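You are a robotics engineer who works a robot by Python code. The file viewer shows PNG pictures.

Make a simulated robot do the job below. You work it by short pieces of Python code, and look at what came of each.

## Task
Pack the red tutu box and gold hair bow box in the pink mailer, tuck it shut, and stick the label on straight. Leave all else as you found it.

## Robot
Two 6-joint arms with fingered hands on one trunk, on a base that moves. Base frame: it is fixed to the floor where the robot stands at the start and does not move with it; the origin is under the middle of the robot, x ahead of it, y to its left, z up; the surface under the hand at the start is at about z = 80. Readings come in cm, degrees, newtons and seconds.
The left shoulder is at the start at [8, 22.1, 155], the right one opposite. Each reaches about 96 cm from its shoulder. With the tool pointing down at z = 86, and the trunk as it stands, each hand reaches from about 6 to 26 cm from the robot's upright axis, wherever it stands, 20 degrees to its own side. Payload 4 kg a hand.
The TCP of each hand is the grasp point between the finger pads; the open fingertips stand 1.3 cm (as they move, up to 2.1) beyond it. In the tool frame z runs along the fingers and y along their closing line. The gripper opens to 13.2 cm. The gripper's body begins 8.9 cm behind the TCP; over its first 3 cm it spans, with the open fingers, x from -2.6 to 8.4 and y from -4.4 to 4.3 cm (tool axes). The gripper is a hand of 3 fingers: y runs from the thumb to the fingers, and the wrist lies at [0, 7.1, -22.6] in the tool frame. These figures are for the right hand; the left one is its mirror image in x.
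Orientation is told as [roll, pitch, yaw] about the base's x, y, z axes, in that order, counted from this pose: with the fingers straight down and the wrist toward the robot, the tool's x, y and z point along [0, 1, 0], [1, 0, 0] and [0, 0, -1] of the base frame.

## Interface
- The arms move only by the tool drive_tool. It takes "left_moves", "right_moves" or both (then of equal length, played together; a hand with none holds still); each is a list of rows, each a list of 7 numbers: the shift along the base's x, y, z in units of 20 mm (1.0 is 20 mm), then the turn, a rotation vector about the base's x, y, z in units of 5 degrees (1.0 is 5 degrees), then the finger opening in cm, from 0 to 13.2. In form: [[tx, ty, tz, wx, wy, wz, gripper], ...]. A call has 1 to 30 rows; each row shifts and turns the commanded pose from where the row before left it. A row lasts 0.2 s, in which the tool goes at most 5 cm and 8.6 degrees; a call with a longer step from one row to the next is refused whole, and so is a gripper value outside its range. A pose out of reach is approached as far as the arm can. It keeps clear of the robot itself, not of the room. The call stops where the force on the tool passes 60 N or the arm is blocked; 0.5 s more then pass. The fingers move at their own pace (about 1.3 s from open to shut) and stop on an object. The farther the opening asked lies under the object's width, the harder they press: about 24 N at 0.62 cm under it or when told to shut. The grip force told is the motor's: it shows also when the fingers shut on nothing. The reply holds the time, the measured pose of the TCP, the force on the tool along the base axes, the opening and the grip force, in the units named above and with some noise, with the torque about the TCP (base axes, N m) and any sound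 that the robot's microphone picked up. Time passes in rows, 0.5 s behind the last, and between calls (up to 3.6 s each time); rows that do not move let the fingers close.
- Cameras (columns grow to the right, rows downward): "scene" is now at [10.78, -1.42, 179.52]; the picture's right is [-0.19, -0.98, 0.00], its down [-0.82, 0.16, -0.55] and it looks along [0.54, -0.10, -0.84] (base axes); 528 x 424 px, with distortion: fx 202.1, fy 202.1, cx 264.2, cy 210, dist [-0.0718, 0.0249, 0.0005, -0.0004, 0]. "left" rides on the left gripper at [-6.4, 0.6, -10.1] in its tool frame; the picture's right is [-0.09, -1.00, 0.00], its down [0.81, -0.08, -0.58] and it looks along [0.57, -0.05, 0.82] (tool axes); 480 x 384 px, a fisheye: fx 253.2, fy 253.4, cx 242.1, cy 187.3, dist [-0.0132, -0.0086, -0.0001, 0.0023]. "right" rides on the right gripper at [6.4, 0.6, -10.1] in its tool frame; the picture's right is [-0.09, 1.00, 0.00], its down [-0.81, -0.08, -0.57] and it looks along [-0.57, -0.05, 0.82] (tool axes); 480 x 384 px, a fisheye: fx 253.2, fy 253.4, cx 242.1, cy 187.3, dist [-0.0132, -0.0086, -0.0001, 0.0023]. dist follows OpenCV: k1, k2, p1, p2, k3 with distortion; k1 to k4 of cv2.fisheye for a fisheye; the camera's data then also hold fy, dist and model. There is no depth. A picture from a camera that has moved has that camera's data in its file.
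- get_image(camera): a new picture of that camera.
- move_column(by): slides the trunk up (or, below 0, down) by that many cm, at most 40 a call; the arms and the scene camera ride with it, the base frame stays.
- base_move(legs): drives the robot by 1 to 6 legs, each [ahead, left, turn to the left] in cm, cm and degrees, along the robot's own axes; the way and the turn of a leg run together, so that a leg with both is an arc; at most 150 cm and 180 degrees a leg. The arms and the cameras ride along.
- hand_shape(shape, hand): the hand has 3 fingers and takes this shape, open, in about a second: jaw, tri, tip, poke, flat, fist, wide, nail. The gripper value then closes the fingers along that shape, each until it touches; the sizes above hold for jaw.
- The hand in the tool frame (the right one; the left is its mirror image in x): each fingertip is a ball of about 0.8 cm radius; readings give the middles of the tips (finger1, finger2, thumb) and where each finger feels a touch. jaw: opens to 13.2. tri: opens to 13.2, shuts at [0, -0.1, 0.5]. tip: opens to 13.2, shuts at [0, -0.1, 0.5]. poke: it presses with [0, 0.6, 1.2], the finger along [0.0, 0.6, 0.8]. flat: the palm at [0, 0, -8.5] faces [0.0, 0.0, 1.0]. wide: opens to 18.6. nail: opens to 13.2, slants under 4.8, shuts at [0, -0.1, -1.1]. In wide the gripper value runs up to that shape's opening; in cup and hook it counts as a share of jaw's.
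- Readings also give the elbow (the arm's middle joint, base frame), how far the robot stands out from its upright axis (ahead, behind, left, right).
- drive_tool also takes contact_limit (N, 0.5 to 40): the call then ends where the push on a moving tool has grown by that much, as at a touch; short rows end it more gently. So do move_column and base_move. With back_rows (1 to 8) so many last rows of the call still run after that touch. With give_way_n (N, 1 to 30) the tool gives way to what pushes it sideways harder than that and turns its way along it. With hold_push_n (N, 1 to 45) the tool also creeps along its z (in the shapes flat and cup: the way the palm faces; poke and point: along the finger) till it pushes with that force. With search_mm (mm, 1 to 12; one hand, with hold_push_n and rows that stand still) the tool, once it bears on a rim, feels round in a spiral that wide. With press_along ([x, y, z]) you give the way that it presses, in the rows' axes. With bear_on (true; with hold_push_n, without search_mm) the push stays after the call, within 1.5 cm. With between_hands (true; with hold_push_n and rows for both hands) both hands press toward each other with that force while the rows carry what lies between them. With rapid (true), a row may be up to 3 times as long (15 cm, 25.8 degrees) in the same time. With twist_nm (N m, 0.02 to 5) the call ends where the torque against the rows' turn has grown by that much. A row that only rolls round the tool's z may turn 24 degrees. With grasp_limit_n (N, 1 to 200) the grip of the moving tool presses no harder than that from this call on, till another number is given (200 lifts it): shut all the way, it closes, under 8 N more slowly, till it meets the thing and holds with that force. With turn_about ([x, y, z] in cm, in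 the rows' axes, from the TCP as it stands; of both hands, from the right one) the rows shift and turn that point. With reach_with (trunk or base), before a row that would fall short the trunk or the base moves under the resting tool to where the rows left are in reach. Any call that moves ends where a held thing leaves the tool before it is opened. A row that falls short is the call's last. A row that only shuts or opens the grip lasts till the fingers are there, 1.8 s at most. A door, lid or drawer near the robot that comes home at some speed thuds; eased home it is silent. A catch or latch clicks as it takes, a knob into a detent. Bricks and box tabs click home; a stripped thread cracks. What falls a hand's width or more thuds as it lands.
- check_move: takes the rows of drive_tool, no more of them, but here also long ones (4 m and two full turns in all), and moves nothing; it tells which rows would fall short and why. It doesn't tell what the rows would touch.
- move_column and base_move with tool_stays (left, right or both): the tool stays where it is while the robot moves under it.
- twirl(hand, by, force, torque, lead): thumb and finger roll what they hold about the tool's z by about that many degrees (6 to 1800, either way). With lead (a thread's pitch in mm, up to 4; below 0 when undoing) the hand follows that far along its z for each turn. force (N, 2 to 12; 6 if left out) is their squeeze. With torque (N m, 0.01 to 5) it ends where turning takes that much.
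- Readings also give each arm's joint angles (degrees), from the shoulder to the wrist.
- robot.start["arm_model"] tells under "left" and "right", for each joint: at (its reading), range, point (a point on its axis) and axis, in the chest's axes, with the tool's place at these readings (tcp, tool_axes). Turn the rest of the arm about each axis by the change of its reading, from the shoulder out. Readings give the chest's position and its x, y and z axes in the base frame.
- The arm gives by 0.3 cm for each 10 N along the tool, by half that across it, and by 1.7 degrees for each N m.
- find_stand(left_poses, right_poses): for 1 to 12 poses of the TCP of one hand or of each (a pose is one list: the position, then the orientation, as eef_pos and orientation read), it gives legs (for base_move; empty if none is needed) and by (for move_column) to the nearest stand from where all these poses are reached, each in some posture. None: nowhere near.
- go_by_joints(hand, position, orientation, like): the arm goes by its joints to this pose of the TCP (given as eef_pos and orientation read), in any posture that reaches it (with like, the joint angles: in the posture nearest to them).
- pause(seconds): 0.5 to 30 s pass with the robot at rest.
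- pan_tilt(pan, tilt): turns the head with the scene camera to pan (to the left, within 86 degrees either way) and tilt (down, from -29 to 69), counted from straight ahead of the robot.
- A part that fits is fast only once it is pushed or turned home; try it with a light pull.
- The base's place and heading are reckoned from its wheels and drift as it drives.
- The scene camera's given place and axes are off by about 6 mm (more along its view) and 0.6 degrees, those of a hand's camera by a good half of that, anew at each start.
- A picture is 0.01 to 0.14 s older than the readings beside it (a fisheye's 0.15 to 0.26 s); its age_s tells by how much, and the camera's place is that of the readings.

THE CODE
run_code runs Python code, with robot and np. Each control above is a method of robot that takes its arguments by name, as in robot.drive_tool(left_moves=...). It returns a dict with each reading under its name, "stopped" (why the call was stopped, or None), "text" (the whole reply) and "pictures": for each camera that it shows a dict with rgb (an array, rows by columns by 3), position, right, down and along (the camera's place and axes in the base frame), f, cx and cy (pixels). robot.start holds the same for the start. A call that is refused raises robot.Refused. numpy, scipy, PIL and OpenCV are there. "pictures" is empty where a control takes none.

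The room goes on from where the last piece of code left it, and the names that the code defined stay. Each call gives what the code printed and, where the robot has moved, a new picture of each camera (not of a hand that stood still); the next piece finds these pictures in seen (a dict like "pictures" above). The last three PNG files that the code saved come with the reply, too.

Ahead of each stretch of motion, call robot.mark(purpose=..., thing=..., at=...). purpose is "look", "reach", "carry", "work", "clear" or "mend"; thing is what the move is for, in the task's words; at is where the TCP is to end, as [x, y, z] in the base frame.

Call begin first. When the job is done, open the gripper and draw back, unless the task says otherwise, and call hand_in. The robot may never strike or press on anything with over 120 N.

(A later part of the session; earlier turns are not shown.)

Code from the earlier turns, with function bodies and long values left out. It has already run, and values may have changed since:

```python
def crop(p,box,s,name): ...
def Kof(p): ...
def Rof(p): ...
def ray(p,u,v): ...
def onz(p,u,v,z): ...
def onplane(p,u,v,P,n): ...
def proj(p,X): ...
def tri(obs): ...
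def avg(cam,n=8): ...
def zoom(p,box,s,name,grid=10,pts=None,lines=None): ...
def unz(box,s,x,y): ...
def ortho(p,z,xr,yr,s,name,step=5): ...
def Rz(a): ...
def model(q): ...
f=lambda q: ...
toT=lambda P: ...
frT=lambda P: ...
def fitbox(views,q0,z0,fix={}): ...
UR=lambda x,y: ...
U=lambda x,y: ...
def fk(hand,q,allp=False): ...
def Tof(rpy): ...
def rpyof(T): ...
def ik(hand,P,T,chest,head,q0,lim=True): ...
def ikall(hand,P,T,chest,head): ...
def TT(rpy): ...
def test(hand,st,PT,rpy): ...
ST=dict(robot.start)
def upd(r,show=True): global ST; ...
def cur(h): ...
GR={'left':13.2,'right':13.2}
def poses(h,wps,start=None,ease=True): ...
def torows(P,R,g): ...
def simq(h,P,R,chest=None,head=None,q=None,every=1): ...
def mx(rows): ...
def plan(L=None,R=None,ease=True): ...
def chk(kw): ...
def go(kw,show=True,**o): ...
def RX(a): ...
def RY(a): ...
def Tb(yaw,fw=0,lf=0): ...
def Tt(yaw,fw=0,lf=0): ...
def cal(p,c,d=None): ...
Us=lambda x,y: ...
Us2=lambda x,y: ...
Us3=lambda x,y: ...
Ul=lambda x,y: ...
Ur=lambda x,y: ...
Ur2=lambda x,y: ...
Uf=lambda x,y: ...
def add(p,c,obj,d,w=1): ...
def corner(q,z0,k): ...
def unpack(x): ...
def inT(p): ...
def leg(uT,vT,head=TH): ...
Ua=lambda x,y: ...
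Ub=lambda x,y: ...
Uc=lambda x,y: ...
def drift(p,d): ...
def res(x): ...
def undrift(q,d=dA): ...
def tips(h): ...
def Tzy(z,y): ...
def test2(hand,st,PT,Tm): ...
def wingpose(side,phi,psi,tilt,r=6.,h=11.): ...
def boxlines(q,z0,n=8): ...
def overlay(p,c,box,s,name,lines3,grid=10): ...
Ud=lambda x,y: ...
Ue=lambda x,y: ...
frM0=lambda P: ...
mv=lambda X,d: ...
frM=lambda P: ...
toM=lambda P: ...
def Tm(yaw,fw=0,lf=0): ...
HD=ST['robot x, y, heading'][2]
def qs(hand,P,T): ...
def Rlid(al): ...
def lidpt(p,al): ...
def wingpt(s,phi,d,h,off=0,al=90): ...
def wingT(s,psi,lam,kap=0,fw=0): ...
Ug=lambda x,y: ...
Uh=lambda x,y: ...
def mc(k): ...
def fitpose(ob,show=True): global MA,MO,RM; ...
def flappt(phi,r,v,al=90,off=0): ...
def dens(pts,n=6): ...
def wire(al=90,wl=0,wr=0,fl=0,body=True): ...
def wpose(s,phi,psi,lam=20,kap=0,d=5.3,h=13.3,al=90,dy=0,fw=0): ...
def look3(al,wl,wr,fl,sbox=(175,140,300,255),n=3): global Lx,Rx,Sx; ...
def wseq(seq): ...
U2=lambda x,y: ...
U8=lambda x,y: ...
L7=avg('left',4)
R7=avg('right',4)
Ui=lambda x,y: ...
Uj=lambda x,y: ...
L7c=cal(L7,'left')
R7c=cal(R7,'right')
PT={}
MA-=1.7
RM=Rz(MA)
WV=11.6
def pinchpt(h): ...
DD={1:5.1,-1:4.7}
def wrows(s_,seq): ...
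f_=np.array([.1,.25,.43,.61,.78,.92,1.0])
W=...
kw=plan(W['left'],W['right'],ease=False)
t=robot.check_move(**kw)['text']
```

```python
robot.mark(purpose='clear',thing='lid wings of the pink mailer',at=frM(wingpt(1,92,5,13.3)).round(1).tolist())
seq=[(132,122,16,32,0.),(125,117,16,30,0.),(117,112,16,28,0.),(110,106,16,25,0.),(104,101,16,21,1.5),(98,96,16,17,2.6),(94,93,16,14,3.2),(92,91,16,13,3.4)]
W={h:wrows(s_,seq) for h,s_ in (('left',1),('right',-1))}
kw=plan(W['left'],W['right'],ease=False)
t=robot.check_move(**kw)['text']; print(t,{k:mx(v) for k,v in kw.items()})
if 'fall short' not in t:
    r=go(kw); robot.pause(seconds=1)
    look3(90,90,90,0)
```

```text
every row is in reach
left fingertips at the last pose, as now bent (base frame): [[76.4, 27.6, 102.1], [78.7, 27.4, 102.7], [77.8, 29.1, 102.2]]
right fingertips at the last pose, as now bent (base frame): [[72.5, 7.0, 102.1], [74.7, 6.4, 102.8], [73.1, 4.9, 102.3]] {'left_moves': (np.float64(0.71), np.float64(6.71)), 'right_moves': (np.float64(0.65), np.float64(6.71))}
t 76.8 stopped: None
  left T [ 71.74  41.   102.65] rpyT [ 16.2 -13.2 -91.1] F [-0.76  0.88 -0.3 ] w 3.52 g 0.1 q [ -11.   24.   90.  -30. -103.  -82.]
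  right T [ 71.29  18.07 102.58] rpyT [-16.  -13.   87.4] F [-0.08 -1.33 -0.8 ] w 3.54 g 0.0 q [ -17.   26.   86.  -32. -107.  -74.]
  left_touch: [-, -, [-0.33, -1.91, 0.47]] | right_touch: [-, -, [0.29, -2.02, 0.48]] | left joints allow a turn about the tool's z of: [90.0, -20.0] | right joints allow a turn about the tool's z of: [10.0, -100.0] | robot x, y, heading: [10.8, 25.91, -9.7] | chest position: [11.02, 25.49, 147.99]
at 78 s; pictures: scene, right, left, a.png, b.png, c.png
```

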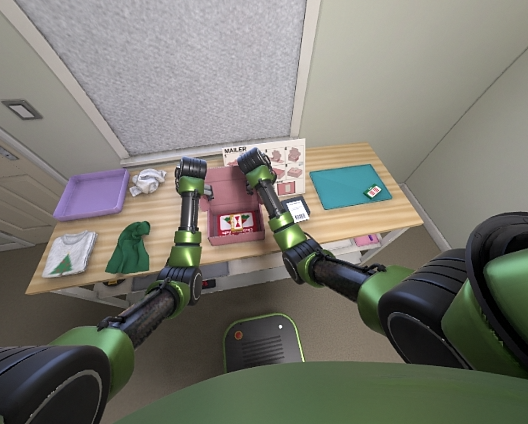

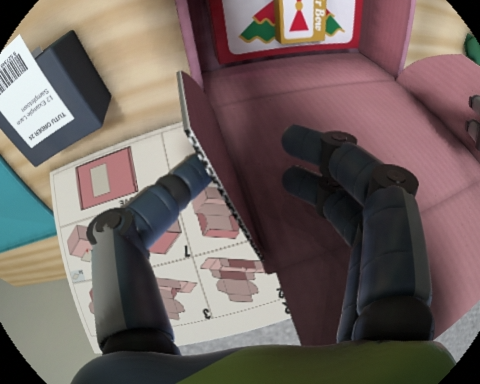

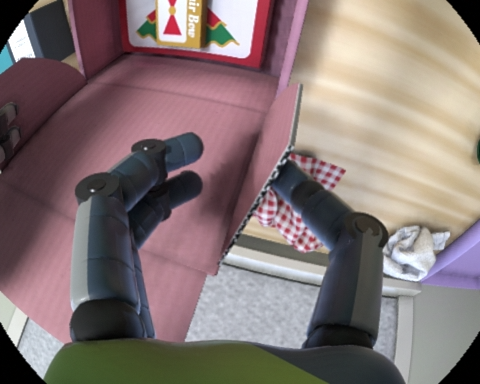

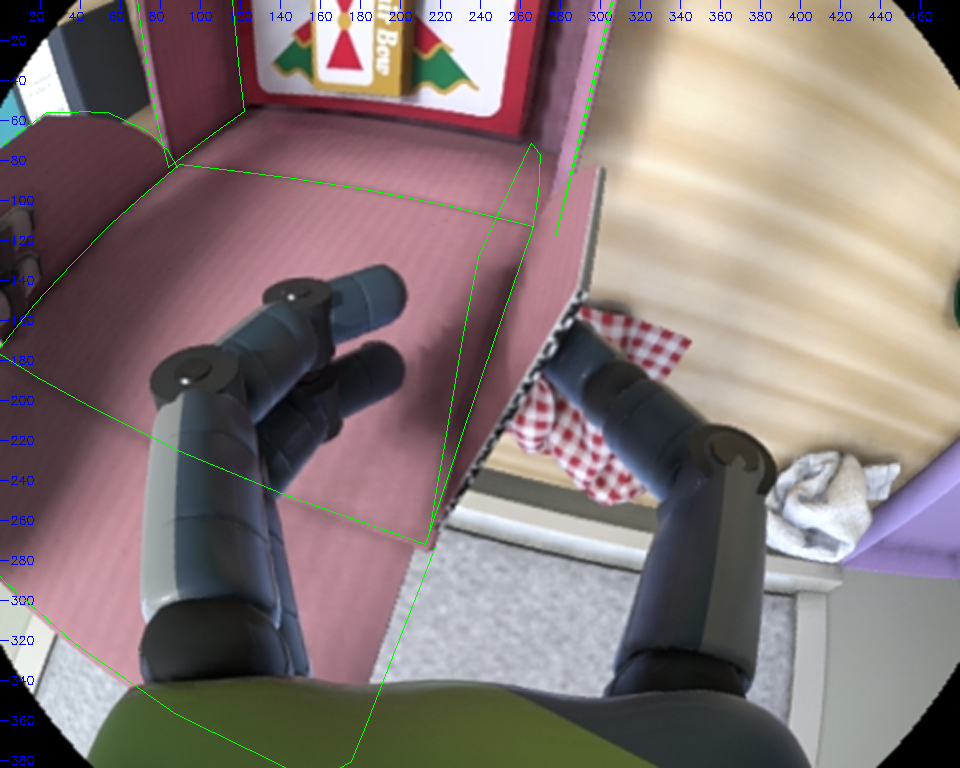

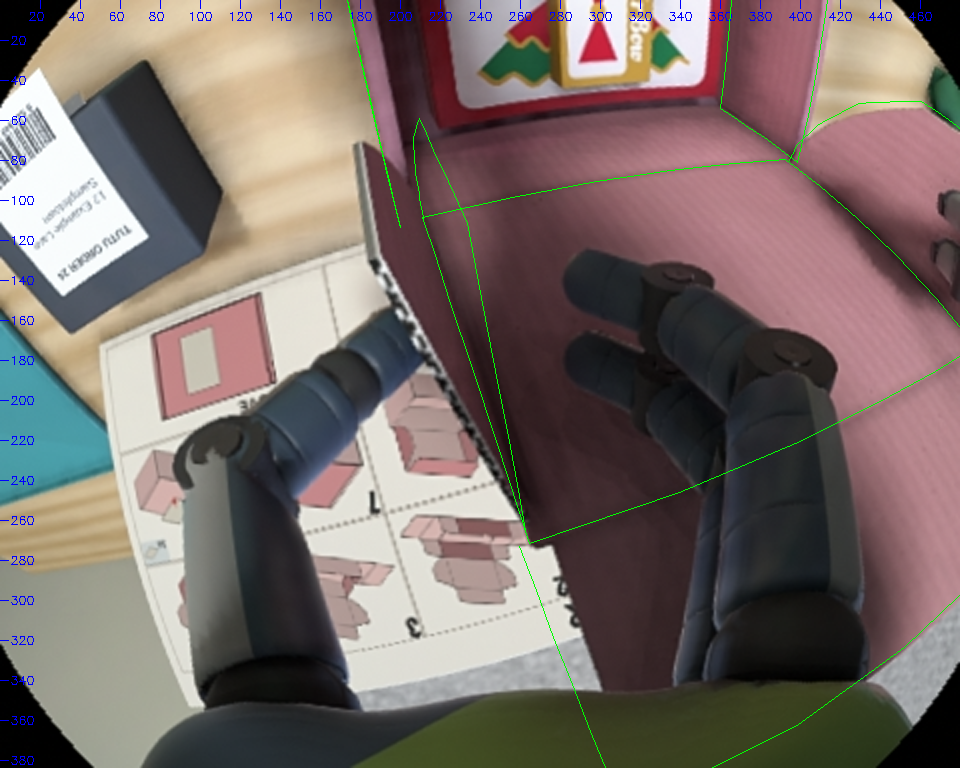

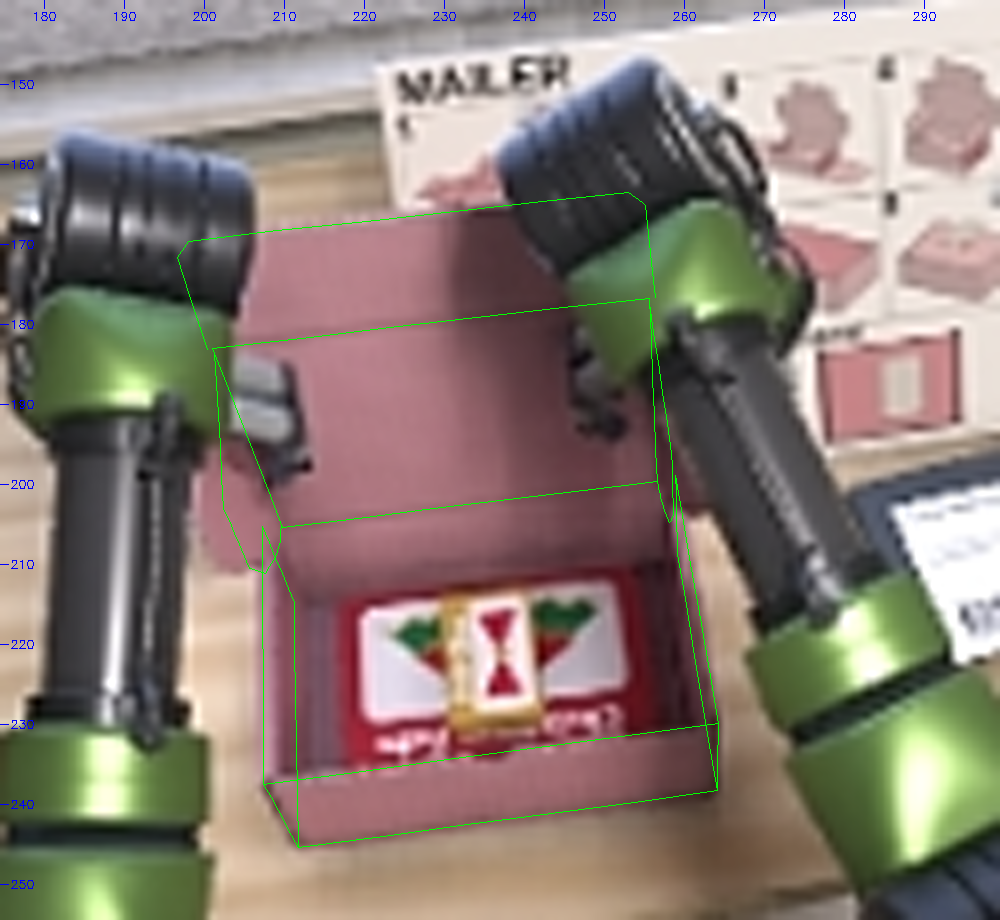

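```python
r=robot.pause(seconds=3); upd(r); print(toT(r['left_mean force']) if 'left_mean force' in r else '',r['text'])
```

```text
t 80.8 stopped: None
  left T [ 71.74  41.   102.64] rpyT [ 16.3 -13.1 -91. ] F [-0.66 -0.32 -0.2 ] w 3.43 g 0.0 q [ -11.   24.   90.  -30. -103.  -82.]
  right T [ 71.3   18.08 102.59] rpyT [-16.  -13.   87.4] F [-0.94  0.14 -0.2 ] w 3.26 g 0.1 q [ -17.   26.   87.  -32. -107.  -74.]
  left_mean force: [0.13, 0.19, 0.05] | right_mean force: [-0.09, -0.27, -0.11] | robot x, y, heading: [10.8, 25.91, -9.7] | chest position: [11.02, 25.49, 147.99]
[0.1  0.21 0.05] t: 80.8
left_eef_pos: [77.62, 28.33, 102.64]
left_orientation: [16.3, -13.1, -100.7]
left_wrist_force: [-0.7, -0.2, -0.2]
left_mean force: [0.13, 0.19, 0.05]
left_wrist_torque: [0.0, 0.01, 0.01]
left_width: 3.43
left_gripper_force: 0.0
left_shape: wide
left_fingertips: [[-1.15, 2.5, 0.48], [1.23, 2.52, 0.49], [-0.07, -2.61, 0.43]]
left_joint angles: [-10.7, 24.1, 0.0, 89.6, -30.1, -102.8, -82.3]
left_elbow: [39.93, 39.46, 115.29]
right_eef_pos: [73.33, 5.81, 102.59]
right_orientation: [-16.0, -13.0, 77.7]
right_wrist_force: [-0.9, 0.3, -0.2]
right_mean force: [-0.09, -0.27, -0.11]
right_wrist_torque: [-0.01, 0.0, -0.01]
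right_width: 3.26
right_gripper_force: 0.1
right_shape: jaw
right_fingertips: [[1.22, 2.51, 0.58], [-1.2, 2.47, 0.49], [-0.09, -2.57, 0.41]]
right_joint angles: [-17.3, 26.1, 0.0, 86.6, -31.9, -106.9, -73.9]
right_elbow: [34.54, 4.75, 116.08]
trunk travel left (down, up): [-73.2, 10.8]
robot x, y, heading: [10.8, 25.91, -9.7]
stands out: [67.8, 29.0, 30.5, 31.0]
chest position: [11.02, 25.49, 147.99]
chest axes: [[0.9852, -0.1715, -0.0031], [0.1715, 0.9852, -0.0002], [0.0031, -0.0004, 1.0]]
head pan, tilt: [-10.9, 56.7]
at 81 s; pictures: scene
```

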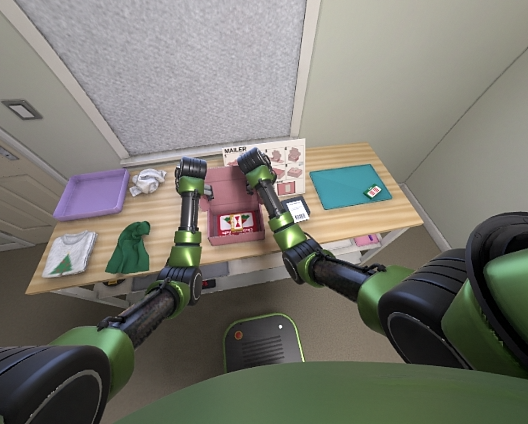

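```python
def fpose(phi,fw,r=6.0,v=-2.0,al=90,up=0,back=0,yaw=0):
    T=Tb(yaw,fw); tip=flappt(phi,r,v,al,.13)+[back,0,up]
    return frM(tip-T@np.array([0,0,.45])),RM@T
def thumbpose(s_,tip,w,kap=50,fw=0,psi=90):
    T=RY(-fw)@Rz(s_*psi)@RY(kap)@Tb(180)
    return frM(np.array(tip)-T@np.array([0,-(w/2+.85),.42])),RM@T
GR['left']=GR['right']=3.4
PL,TL,_=cur('left'); PR,TR,_=cur('right')
L=[(4,PL-TL[:,2]*4.6,TL,3.4),(6,*thumbpose(1,[3.2,18.5,25.5],6,36),6.0),(6,*thumbpose(1,[4.6,20.5,23.2],9,50),9.0),(4,*thumbpose(1,[4.6,20.5,23.2],9,50),9.0)]
Rr=[(4,PR-TR[:,2]*4.6,RM@RY(-5)@RM.T@TR,3.4),(6,frM([1.5,-9,32]),Tm(48,33,6),3.4),(6,*fpose(0,46,up=2.8,back=-2.6,v=-3.5,yaw=10),3.4),(4,*fpose(0,46,up=1.9,back=0),3.4)]
simq('left',*poses('left',L)[:2],every=4); q=simq('right',*poses('right',Rr)[:2],every=2)
FS=[(0,46),(20,50),(45,58),(70,68),(95,80),(115,90),(135,100)]
pp=[fpose(*a) for a in FS]; simq('right',[p[0] for p in pp],[p[1] for p in pp],q=q)
kw=plan(L,Rr); t=robot.check_move(**kw)['text']; print(t,{k:mx(v) for k,v in kw.items()})
```

```text
0 [ -11.   25.   88.  -30. -102.  -82.] 0.0
4 [ -10.   25.   95.  -31. -108.  -86.] 0.0
8 [  -1.   31.   87.  -13. -113.  -94.] 0.0
12 [   6.   37.   75.    1. -112.  -98.] 0.0
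16 [  10.   39.   68.   10. -108.  -99.] 0.0
20 [  10.   39.   68.   10. -108.  -99.] 0.0
0 [ -17.   27.   85.  -32. -106.  -74.] 0.0
2 [ -17.   25.   90.  -32. -107.  -75.] 0.0
4 [ -17.   24.   95.  -34. -109.  -76.] 0.0
6 [ -18.   24.   98.  -34. -115.  -66.] 0.01
7 [ -19.   24.   98.  -32. -115.  -58.] 1.77
8 [ -19.   23.   98.  -31. -115.  -49.] 3.41
9 [ -20.   23.   99.  -29. -115.  -40.] 4.88
10 [ -21.   22.   99.  -27. -115.  -31.] 6.12
11 [ -22.   22.   99.  -23. -115.  -23.] 6.36
12 [ -23.   23.   99.  -20. -115.  -14.] 6.25
13 [ -24.   25.   97.  -17. -115.   -6.] 5.81
14 [ -25.   27.   95.  -14. -115.    3.] 5.05
15 [ -25.   29.   93.  -12. -115.   10.] 4.02
16 [ -25.   31.   92.  -10. -115.   16.] 3.12
17 [ -25.   32.   90.   -8. -115.   19.] 2.54
18 [ -25.   33.   88.   -6. -115.   22.] 1.87
19 [ -25.   34.   87.   -4. -115.   24.] 1.2
20 [ -24.   35.   86.   -3. -115.   25.] 0.82
0 [ -24.   34.   86.   -3. -114.   25.] 0.0
1 [ -26.   29.   92.   -5. -113.   26.] 0.0
2 [ -29.   21.   99.   -9. -104.   27.] 0.0
3 [-32.  13. 102. -15. -91.  30.] 0.0
4 [-34.   6.  98. -23. -72.  36.] 0.0
5 [-35.   4.  91. -33. -57.  45.] 0.0
6 [-35.   6.  79. -49. -43.  61.] 0.0
right hand would fall short: row 7, 8, 9, 10, 11, 12, 14 (row 7: joint 5 at its end (1 is at the shoulder); short by 1.3 cm and 8.0 degrees; the last pose is in reach with the trunk moved by 5.0 cm; with reach_with the robot looks for a place from which the rows are in reach)
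left fingertips at the last pose, as now bent (base frame): [[78.4, 32.3, 109.1], [80.7, 31.8, 109.1], [80.2, 35.4, 105.3]]
right fingertips at the last pose, as now bent (base frame): [[81.9, 14.9, 115.6], [81.4, 12.6, 115.6], [78.1, 14.5, 112.0]] {'left_moves': (np.float64(1.35), np.float64(5.07)), 'right_moves': (np.float64(1.63), np.float64(7.42))}
at 81 s; pictures: scene
```

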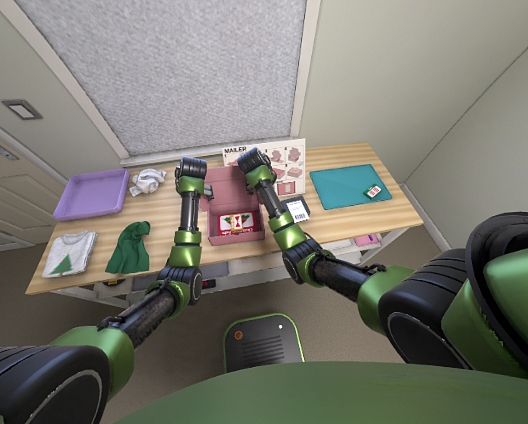

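```python
upd(robot.move_column(by=6))
L=[(7,*thumbpose(1,[3.2,18.5,26.5],6,34,6),6.0),(6,*thumbpose(1,[4.6,20.5,23.2],9,50),9.0),(4,*thumbpose(1,[4.6,20.5,23.2],9,50),9.0)]
Rr=[(7,frM([2.2,-9,31.5]),Tm(52,40,6),3.4),(6,*fpose(0,48,up=2.8,back=-2.6,v=-3.5,yaw=10),3.4),(4,*fpose(0,45,up=1.9,back=0),3.4)]
simq('left',*poses('left',L)[:2],every=4); q=simq('right',*poses('right',Rr)[:2],every=2)
simq('right',[p[0] for p in pp],[p[1] for p in pp],q=q)
kw=plan(L,Rr); t=robot.check_move(**kw)['text']; print(t,{k:mx(v) for k,v in kw.items()})
if 'fall short' not in t and max(mx(v)[1] for v in kw.values())<8.6:
    robot.mark(purpose='reach',thing='tuck flap of the pink mailer',at=fpose(0,45)[0].round(1).tolist())
    go(kw); print(toM(tips('right'))); look3(90,68,68,0)
```

```text
t 82.0 stopped: None
  left T [ 71.78  41.11 108.62] rpyT [ 16.3 -13.1 -91. ] F [-0.64  0.19 -0.4 ] w 3.43 g 0.1 q [ -11.   24.   90.  -30. -103.  -82.]
  right T [ 71.    18.05 108.56] rpyT [-16.  -13.   87.4] F [ 0.43 -0.74 -0.6 ] w 3.25 g 0.1 q [ -17.   26.   86.  -32. -107.  -74.]
  robot x, y, heading: [10.8, 25.91, -9.7] | chest position: [11.1, 25.42, 153.89]
0 [ -11.   25.   88.  -30. -102.  -82.] 0.0
4 [  -3.   26.   87.  -17. -103.  -90.] 0.0
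8 [   5.   30.   79.   -3. -104.  -97.] 0.0
12 [  10.   36.   63.    8. -100. -100.] 0.0
16 [  10.   37.   60.   10. -100. -101.] 0.0
17 [  10.   37.   60.   10. -100. -101.] 0.0
0 [ -17.   26.   86.  -32. -106.  -74.] 0.0
2 [ -18.   24.   89.  -31. -108.  -65.] 0.0
4 [ -20.   22.   93.  -31. -111.  -51.] 0.0
6 [ -22.   20.   96.  -30. -113.  -36.] 0.0
8 [ -24.   20.   97.  -27. -115.  -21.] 0.12
9 [ -25.   21.   96.  -23. -115.  -13.] 0.54
10 [ -25.   23.   95.  -20. -115.   -5.] 0.66
11 [ -26.   25.   93.  -16. -115.    3.] 0.44
12 [ -26.   27.   92.  -12. -115.   11.] 0.0
14 [ -25.   29.   88.   -7. -113.   20.] 0.0
16 [ -25.   32.   83.   -3. -111.   24.] 0.0
17 [ -24.   32.   82.   -2. -110.   25.] 0.0
0 [ -25.   31.   81.   -3. -106.   25.] 0.0
1 [ -26.   25.   87.   -5. -104.   26.] 0.0
2 [-29.  18.  94.  -9. -96.  29.] 0.0
3 [-32.  10.  95. -15. -82.  33.] 0.0
4 [-34.   6.  89. -25. -63.  41.] 0.0
5 [-35.   5.  80. -38. -49.  53.] 0.0
6 [-35.   9.  66. -60. -36.  75.] 0.0
right hand would fall short: row 9 (row 9: joint 5 at its end (1 is at the shoulder); short by 1.3 cm and 6.0 degrees; another posture of the arm reaches the last pose; with reach_with the robot looks for a place from which the rows are in reach)
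left fingertips at the last pose, as now bent (base frame): [[78.3, 32.2, 109.1], [80.7, 31.7, 109.1], [80.2, 35.3, 105.3]]
right fingertips at the last pose, as now bent (base frame): [[82.3, 14.9, 115.6], [81.8, 12.5, 115.6], [78.4, 14.4, 112.0]] {'left_moves': (np.float64(0.73), np.float64(3.72)), 'right_moves': (np.float64(1.64), np.float64(7.06))}
at 82 s; pictures: scene, right, left
```

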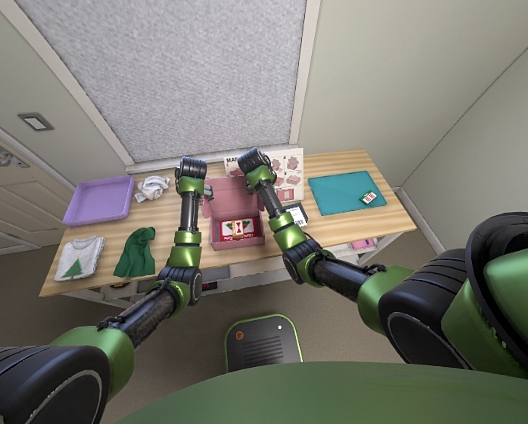

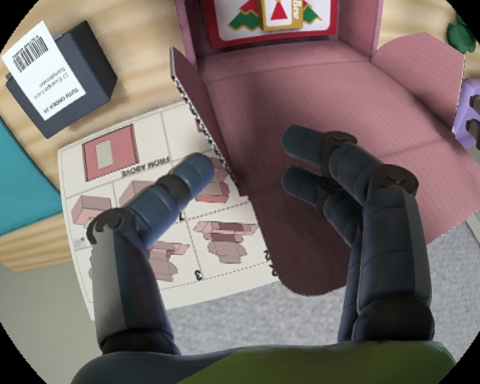

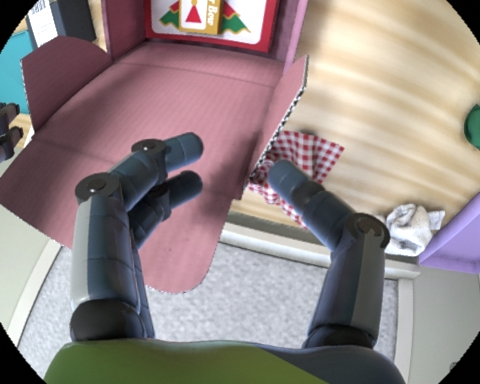

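```python
Rr=[(7,frM([2.4,-9,31.0]),Tm(52,46,6),3.4),(6,*fpose(0,52,up=2.8,back=-2.6,v=-3.5,yaw=10),3.4),(4,*fpose(0,45,up=1.9,back=0),3.4)]
kw=plan(L,Rr); t=robot.check_move(**kw)['text']; print(t,{k:mx(v) for k,v in kw.items()})
look3(90,68,68,0,sbox=(175,145,300,260))
```

```text
every row is in reach
left fingertips at the last pose, as now bent (base frame): [[78.3, 32.2, 109.1], [80.7, 31.7, 109.1], [80.2, 35.3, 105.3]]
right fingertips at the last pose, as now bent (base frame): [[82.3, 14.9, 115.6], [81.8, 12.5, 115.6], [78.4, 14.4, 112.0]] {'left_moves': (np.float64(0.73), np.float64(3.72)), 'right_moves': (np.float64(1.69), np.float64(7.02))}
at 82 s; pictures: scene, a.png, b.png, c.png
```

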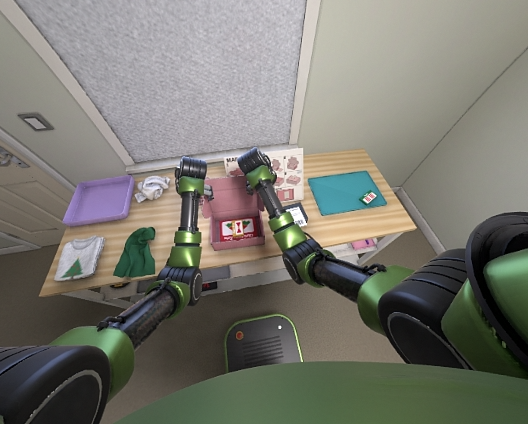

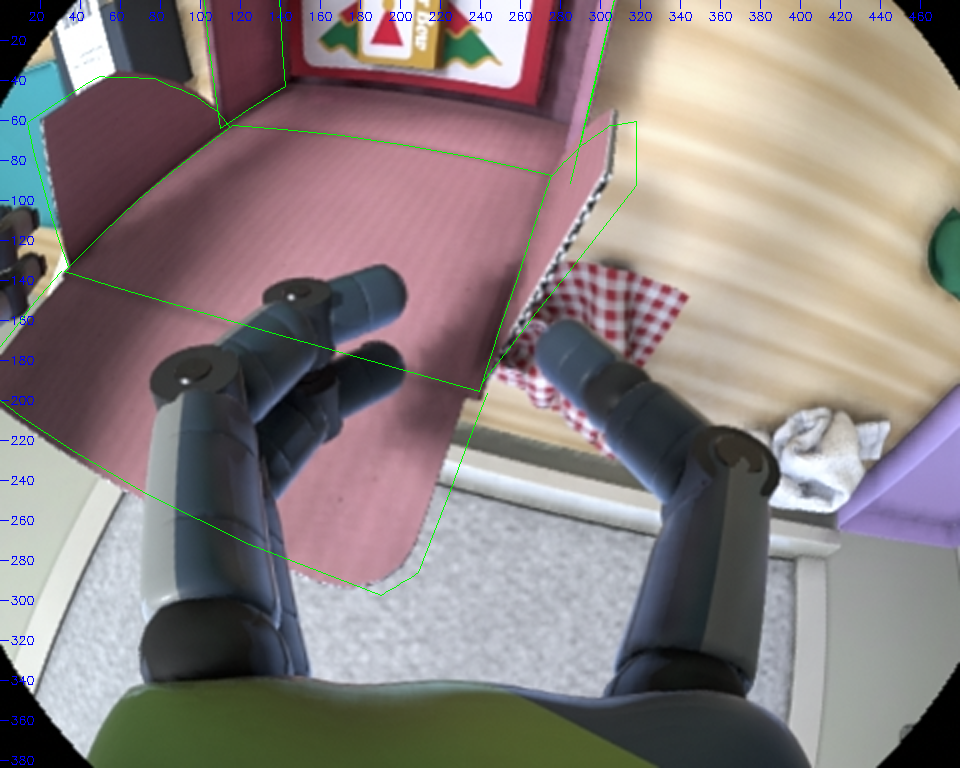

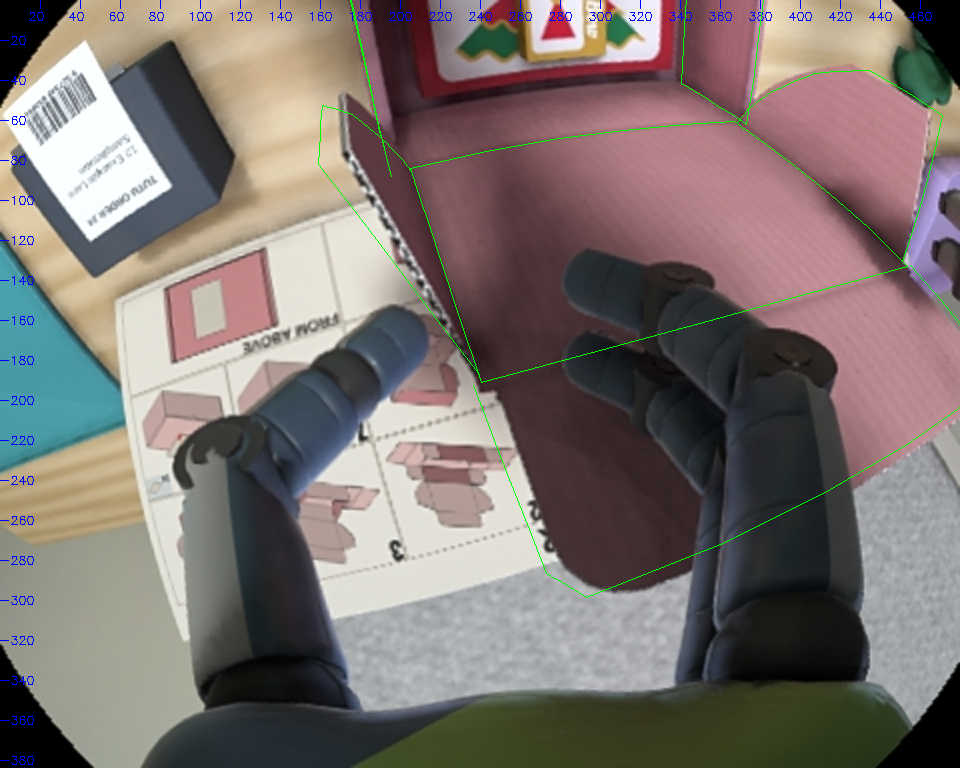

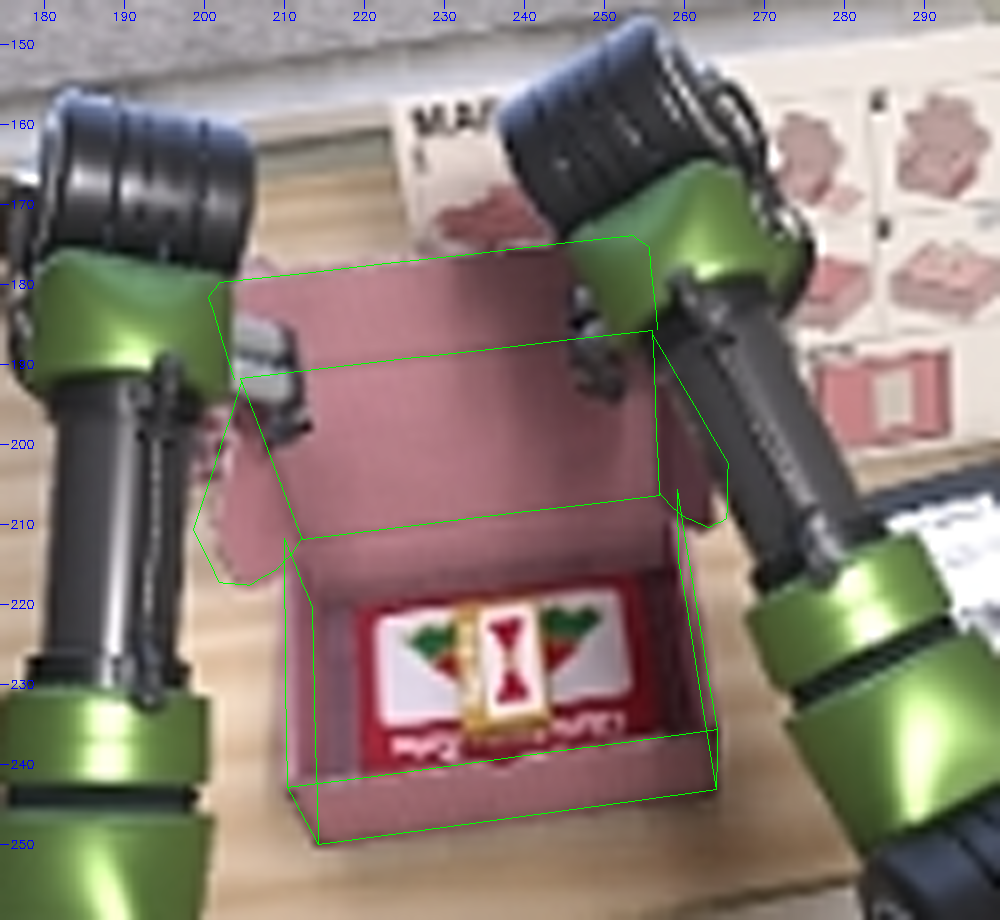

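```python
robot.mark(purpose='reach',thing='tuck flap of the pink mailer',at=fpose(0,45)[0].round(1).tolist())
go(kw); print(toM(tips('right'))); look3(90,75,75,0,sbox=(175,145,300,260))
```

```text
t 86.3 stopped: None
  left T [ 73.16  46.89 107.43] rpyT [  0.1 -49.9 -92.2] F [ 0.41 -0.64  0.8 ] w 8.93 g 0.0 q [  10.   36.   62.   10. -101. -101.]
  right T [ 76.39  27.57 114.  ] rpyT [  0.2 -45.1  -1.7] F [0.06 0.82 1.3 ] w 3.25 g 0.2 q [ -24.   32.   83.   -2. -110.   25.]
  left joints allow a turn about the tool's z of: [70.0, -50.0] | right joints allow a turn about the tool's z of: [140.0, -200.0] | robot x, y, heading: [10.8, 25.91, -9.7] | chest position: [11.29, 25.58, 154.02]
[[10.69 -0.58 35.48]
 [10.61 -3.   35.51]
 [ 6.99 -1.9  32.  ]]
at 86 s; pictures: scene, right, left, a.png, b.png, c.png
```

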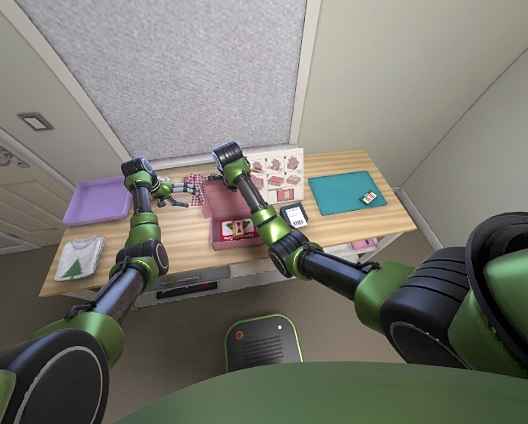

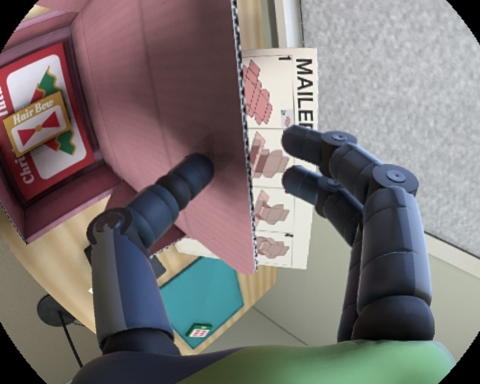

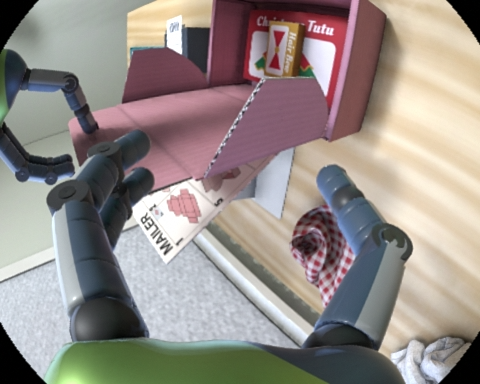

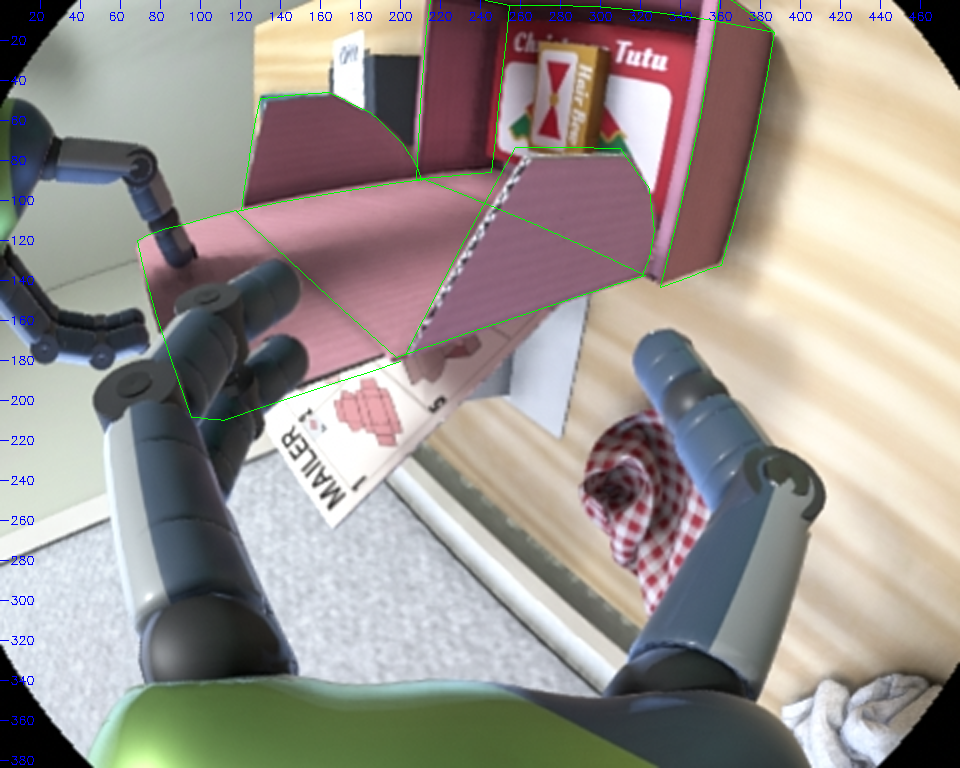

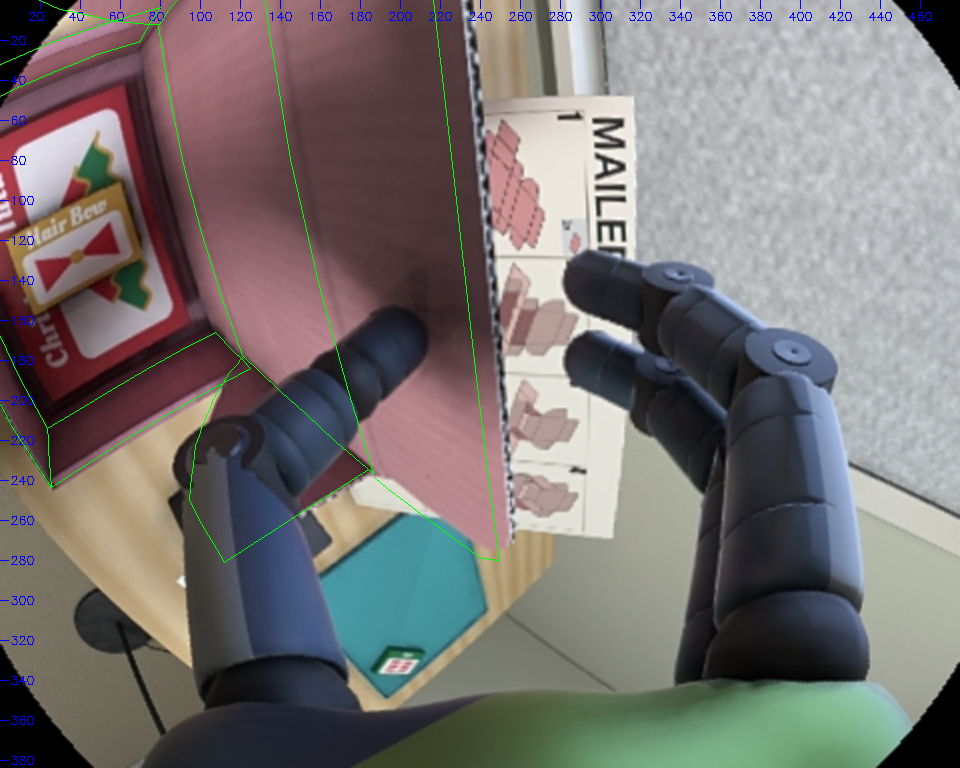

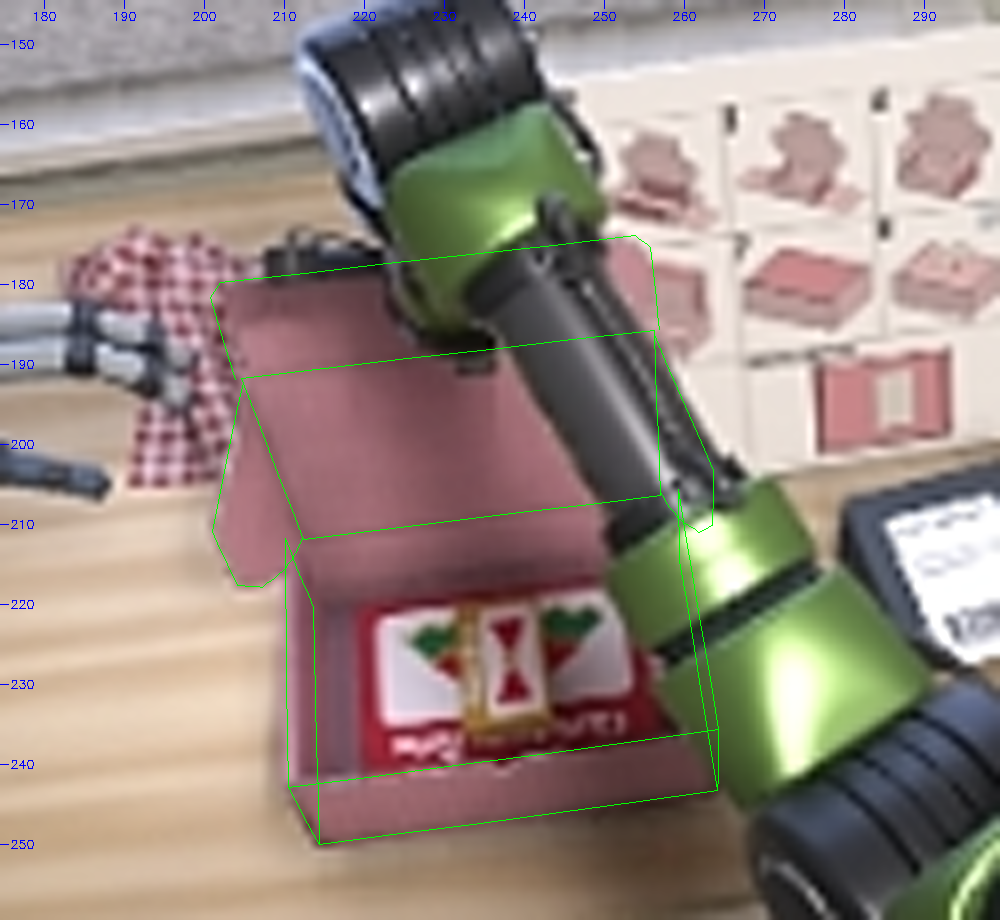

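```python
LL_=17.0; FL=8.0
r=go(plan(None,[(2,*fpose(0,45,r=6.6,back=.1),2.9),(2,*fpose(3,46,r=6.1),1.8)],ease=False))
r=go(dict(right_moves=[[0]*7]),grasp_limit_n=15); print(toM(tips('right')))
if r.get('right_touch'):
    robot.mark(purpose='work',thing='tuck flap of the pink mailer',at=fpose(135,100)[0].round(1).tolist())
    phs=[9,17,26,35,44,53,62,70]
    Rr=[(1,*fpose(ph,np.interp(ph,[0,20,45,70,95,115,135],[46,50,58,68,80,90,100]),r=6.1,al=np.interp(ph,[0,25,70],[89,86,89])),0.) for ph in phs]
    kw=plan(None,Rr,ease=False); kw['right_moves']+=[[0]*7]*3
    r=go(kw,contact_limit=16); print(toM(tips('right')),r['right_wrist_torque'])
    look3(89,75,75,70,sbox=(175,145,300,260))
```

```text
t 87.8 stopped: None
  left T [ 73.16  46.89 107.43] rpyT [  0.1 -49.9 -92.2] F [-0.58  0.41 -0.6 ] w 8.93 g 0.1 q [  10.   36.   62.   10. -101. -101.]
  right T [ 75.96  27.3  112.62] rpyT [ -0.2 -45.8  -1.9] F [-0.31  0.05  0.5 ] w 1.96 g 0.0 q [ -25.   30.   83.   -3. -108.   26.]
  right joints allow a turn about the tool's z of: [140.0, -200.0] | robot x, y, heading: [10.8, 25.91, -9.7] | chest position: [11.28, 25.58, 154.02]
t 89.1 stopped: None
  left T [ 73.18  46.89 107.43] rpyT [  0.1 -49.9 -92.2] F [-1.12 -0.6   0.4 ] w 8.93 g 0.0 q [  10.   36.   63.   10. -101. -101.]
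  right T [ 75.97  27.29 112.57] rpyT [ -0.2 -45.5  -2.1] F [-0.58  0.41  0.1 ] w 0.57 g 15.3 q [ -25.   30.   83.   -3. -108.   26.]
  left_mean force: [0.06, -0.14, -0.03] | right_mean force: [-0.11, 0.19, 0.07] | right_touch: [[1.14, 0.59, 0.22], [-1.16, 0.68, 0.11], [0.13, -0.5, 0.87]] | right joints allow a turn about the tool's z of: [140.0, -200.0] | robot x, y, heading: [10.8, 25.91, -9.7] | chest position: [11.31, 25.58, 154.02]
[[ 9.02 -0.91 32.94]
 [ 9.15 -3.31 33.07]
 [ 7.66 -2.14 31.98]]
t 92.5 stopped: stopped in row 7 (right hand): the force on the tool changed by as much as was asked; the commanded pose now lies on the row's line, as far along as the tool got
  left T [ 73.1   46.91 107.41] rpyT [  0.1 -49.9 -92.2] F [ 0.66 -0.29 -0.1 ] w 8.93 g 0.0 q [  10.   37.   62.   10. -101. -101.]
  right T [ 70.72  27.47 110.81] rpyT [  0.7 -59.6  -2.9] F [-0.73 -2.26  5.8 ] w 0.48 g 15.6 q [-30.  15.  98. -10. -96.  30.]
  right_touch: [[1.12, 0.55, 0.17], [-1.18, 0.68, 0.26], [0.11, -0.01, 0.64]] | right joints allow a turn about the tool's z of: [120.0, -210.0] | robot x, y, heading: [10.81, 25.91, -9.7] | chest position: [11.1, 25.46, 153.97] | stopped in row 7 (right hand): the force on the tool changed by as much as was asked; the commanded pose now lies on the row's line, as far along as the tool got
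[[ 3.83 -0.89 31.58]
 [ 3.83 -3.27 31.59]
 [ 2.75 -2.04 30.53]] [0.02, 0.09, -0.03]
at 92 s; pictures: scene, right, a.png, b.png, c.png
```

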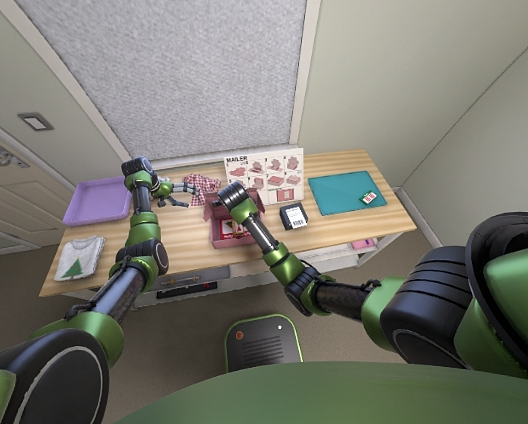

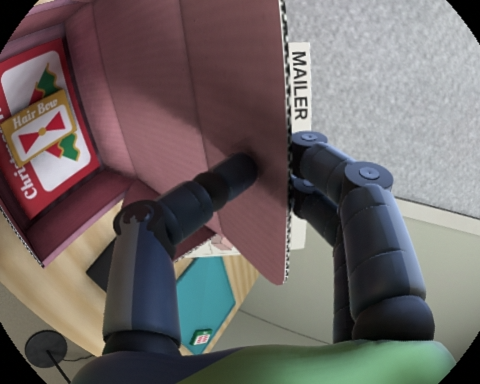

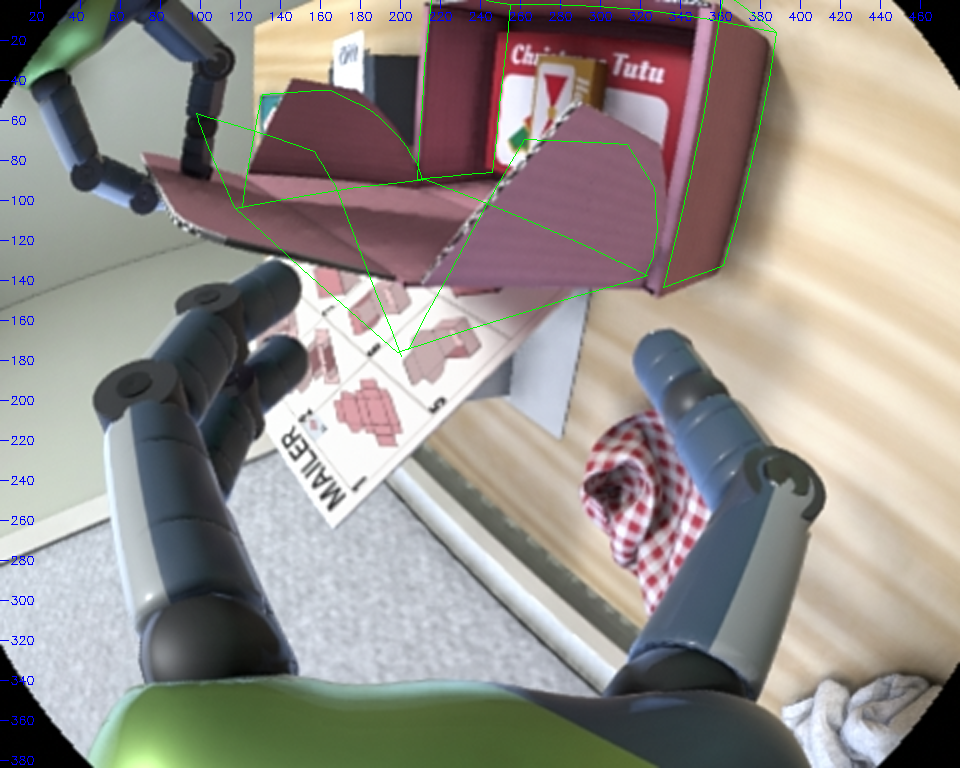

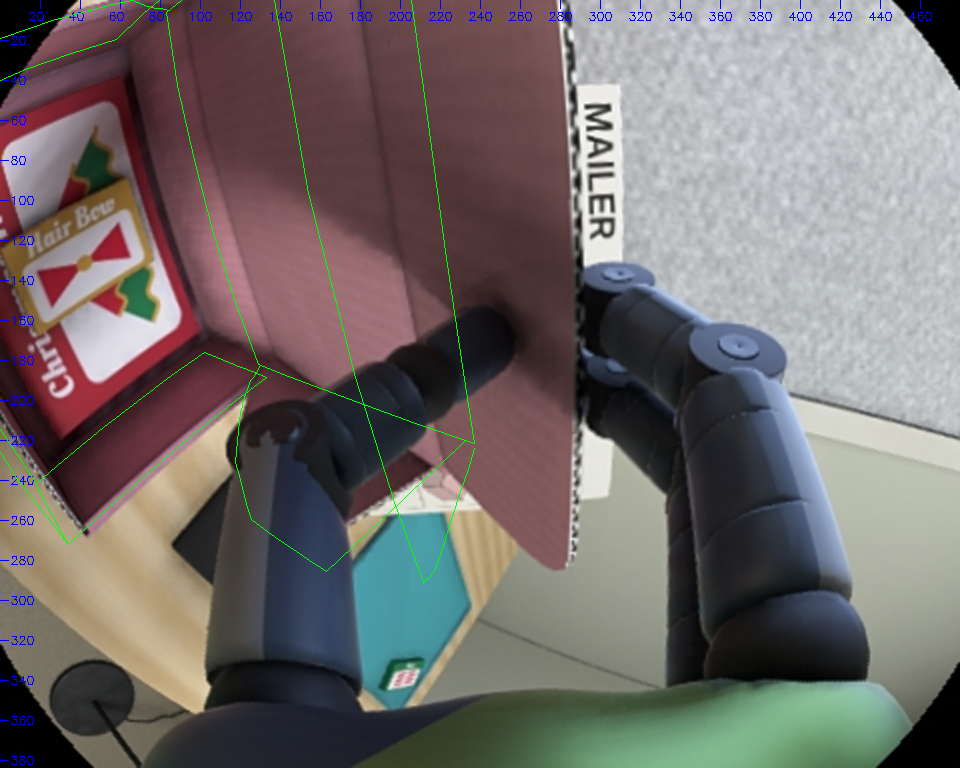

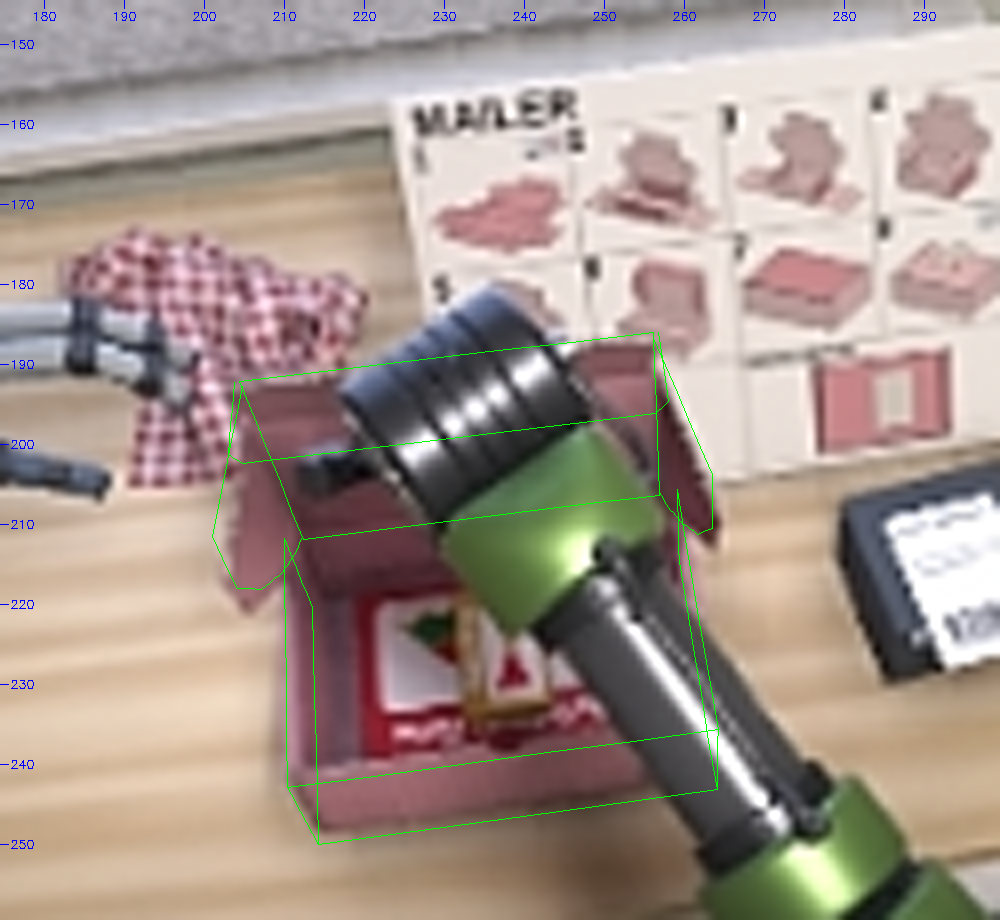

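```python
zoom(Lx,(50,0,400,170),4,'a.png',20)
U9=lambda x,y:unz((175,145),8,x,y)
fitpose([(Lx,'left',mc('btl'),U2(661,297)),(Lx,'left',mc('bbl'),U2(719,274)),(Lx,'left',mc('fbl'),U2(768,36)),(Rx,'right',mc('ftr'),U2(88,537)),(Sx,'scene',mc('fbl'),U9(320,832)),(Sx,'scene',mc('ftl'),U9(286,772))])
print(pinchpt('right'))
w=wire(76,75,75,6)
overlay(Lx,'left',(50,0,400,170),4,'b.png',w,20); overlay(Rx,'right',(0,0,480,384),2,'c.png',w,20)
```

```text
shift T [ 0.97 -0.3 ] turn 1.69 now [68.9  29.37 79.89] -0.24 res [-0.6 -0.4  0.9 -0.8 -0.1  1.3 -0.3 -0.6  0.8  0.3  1.3  0.6]
[ 2.26 -1.86 31.06]
at 92 s; pictures: a.png, b.png, c.png
```

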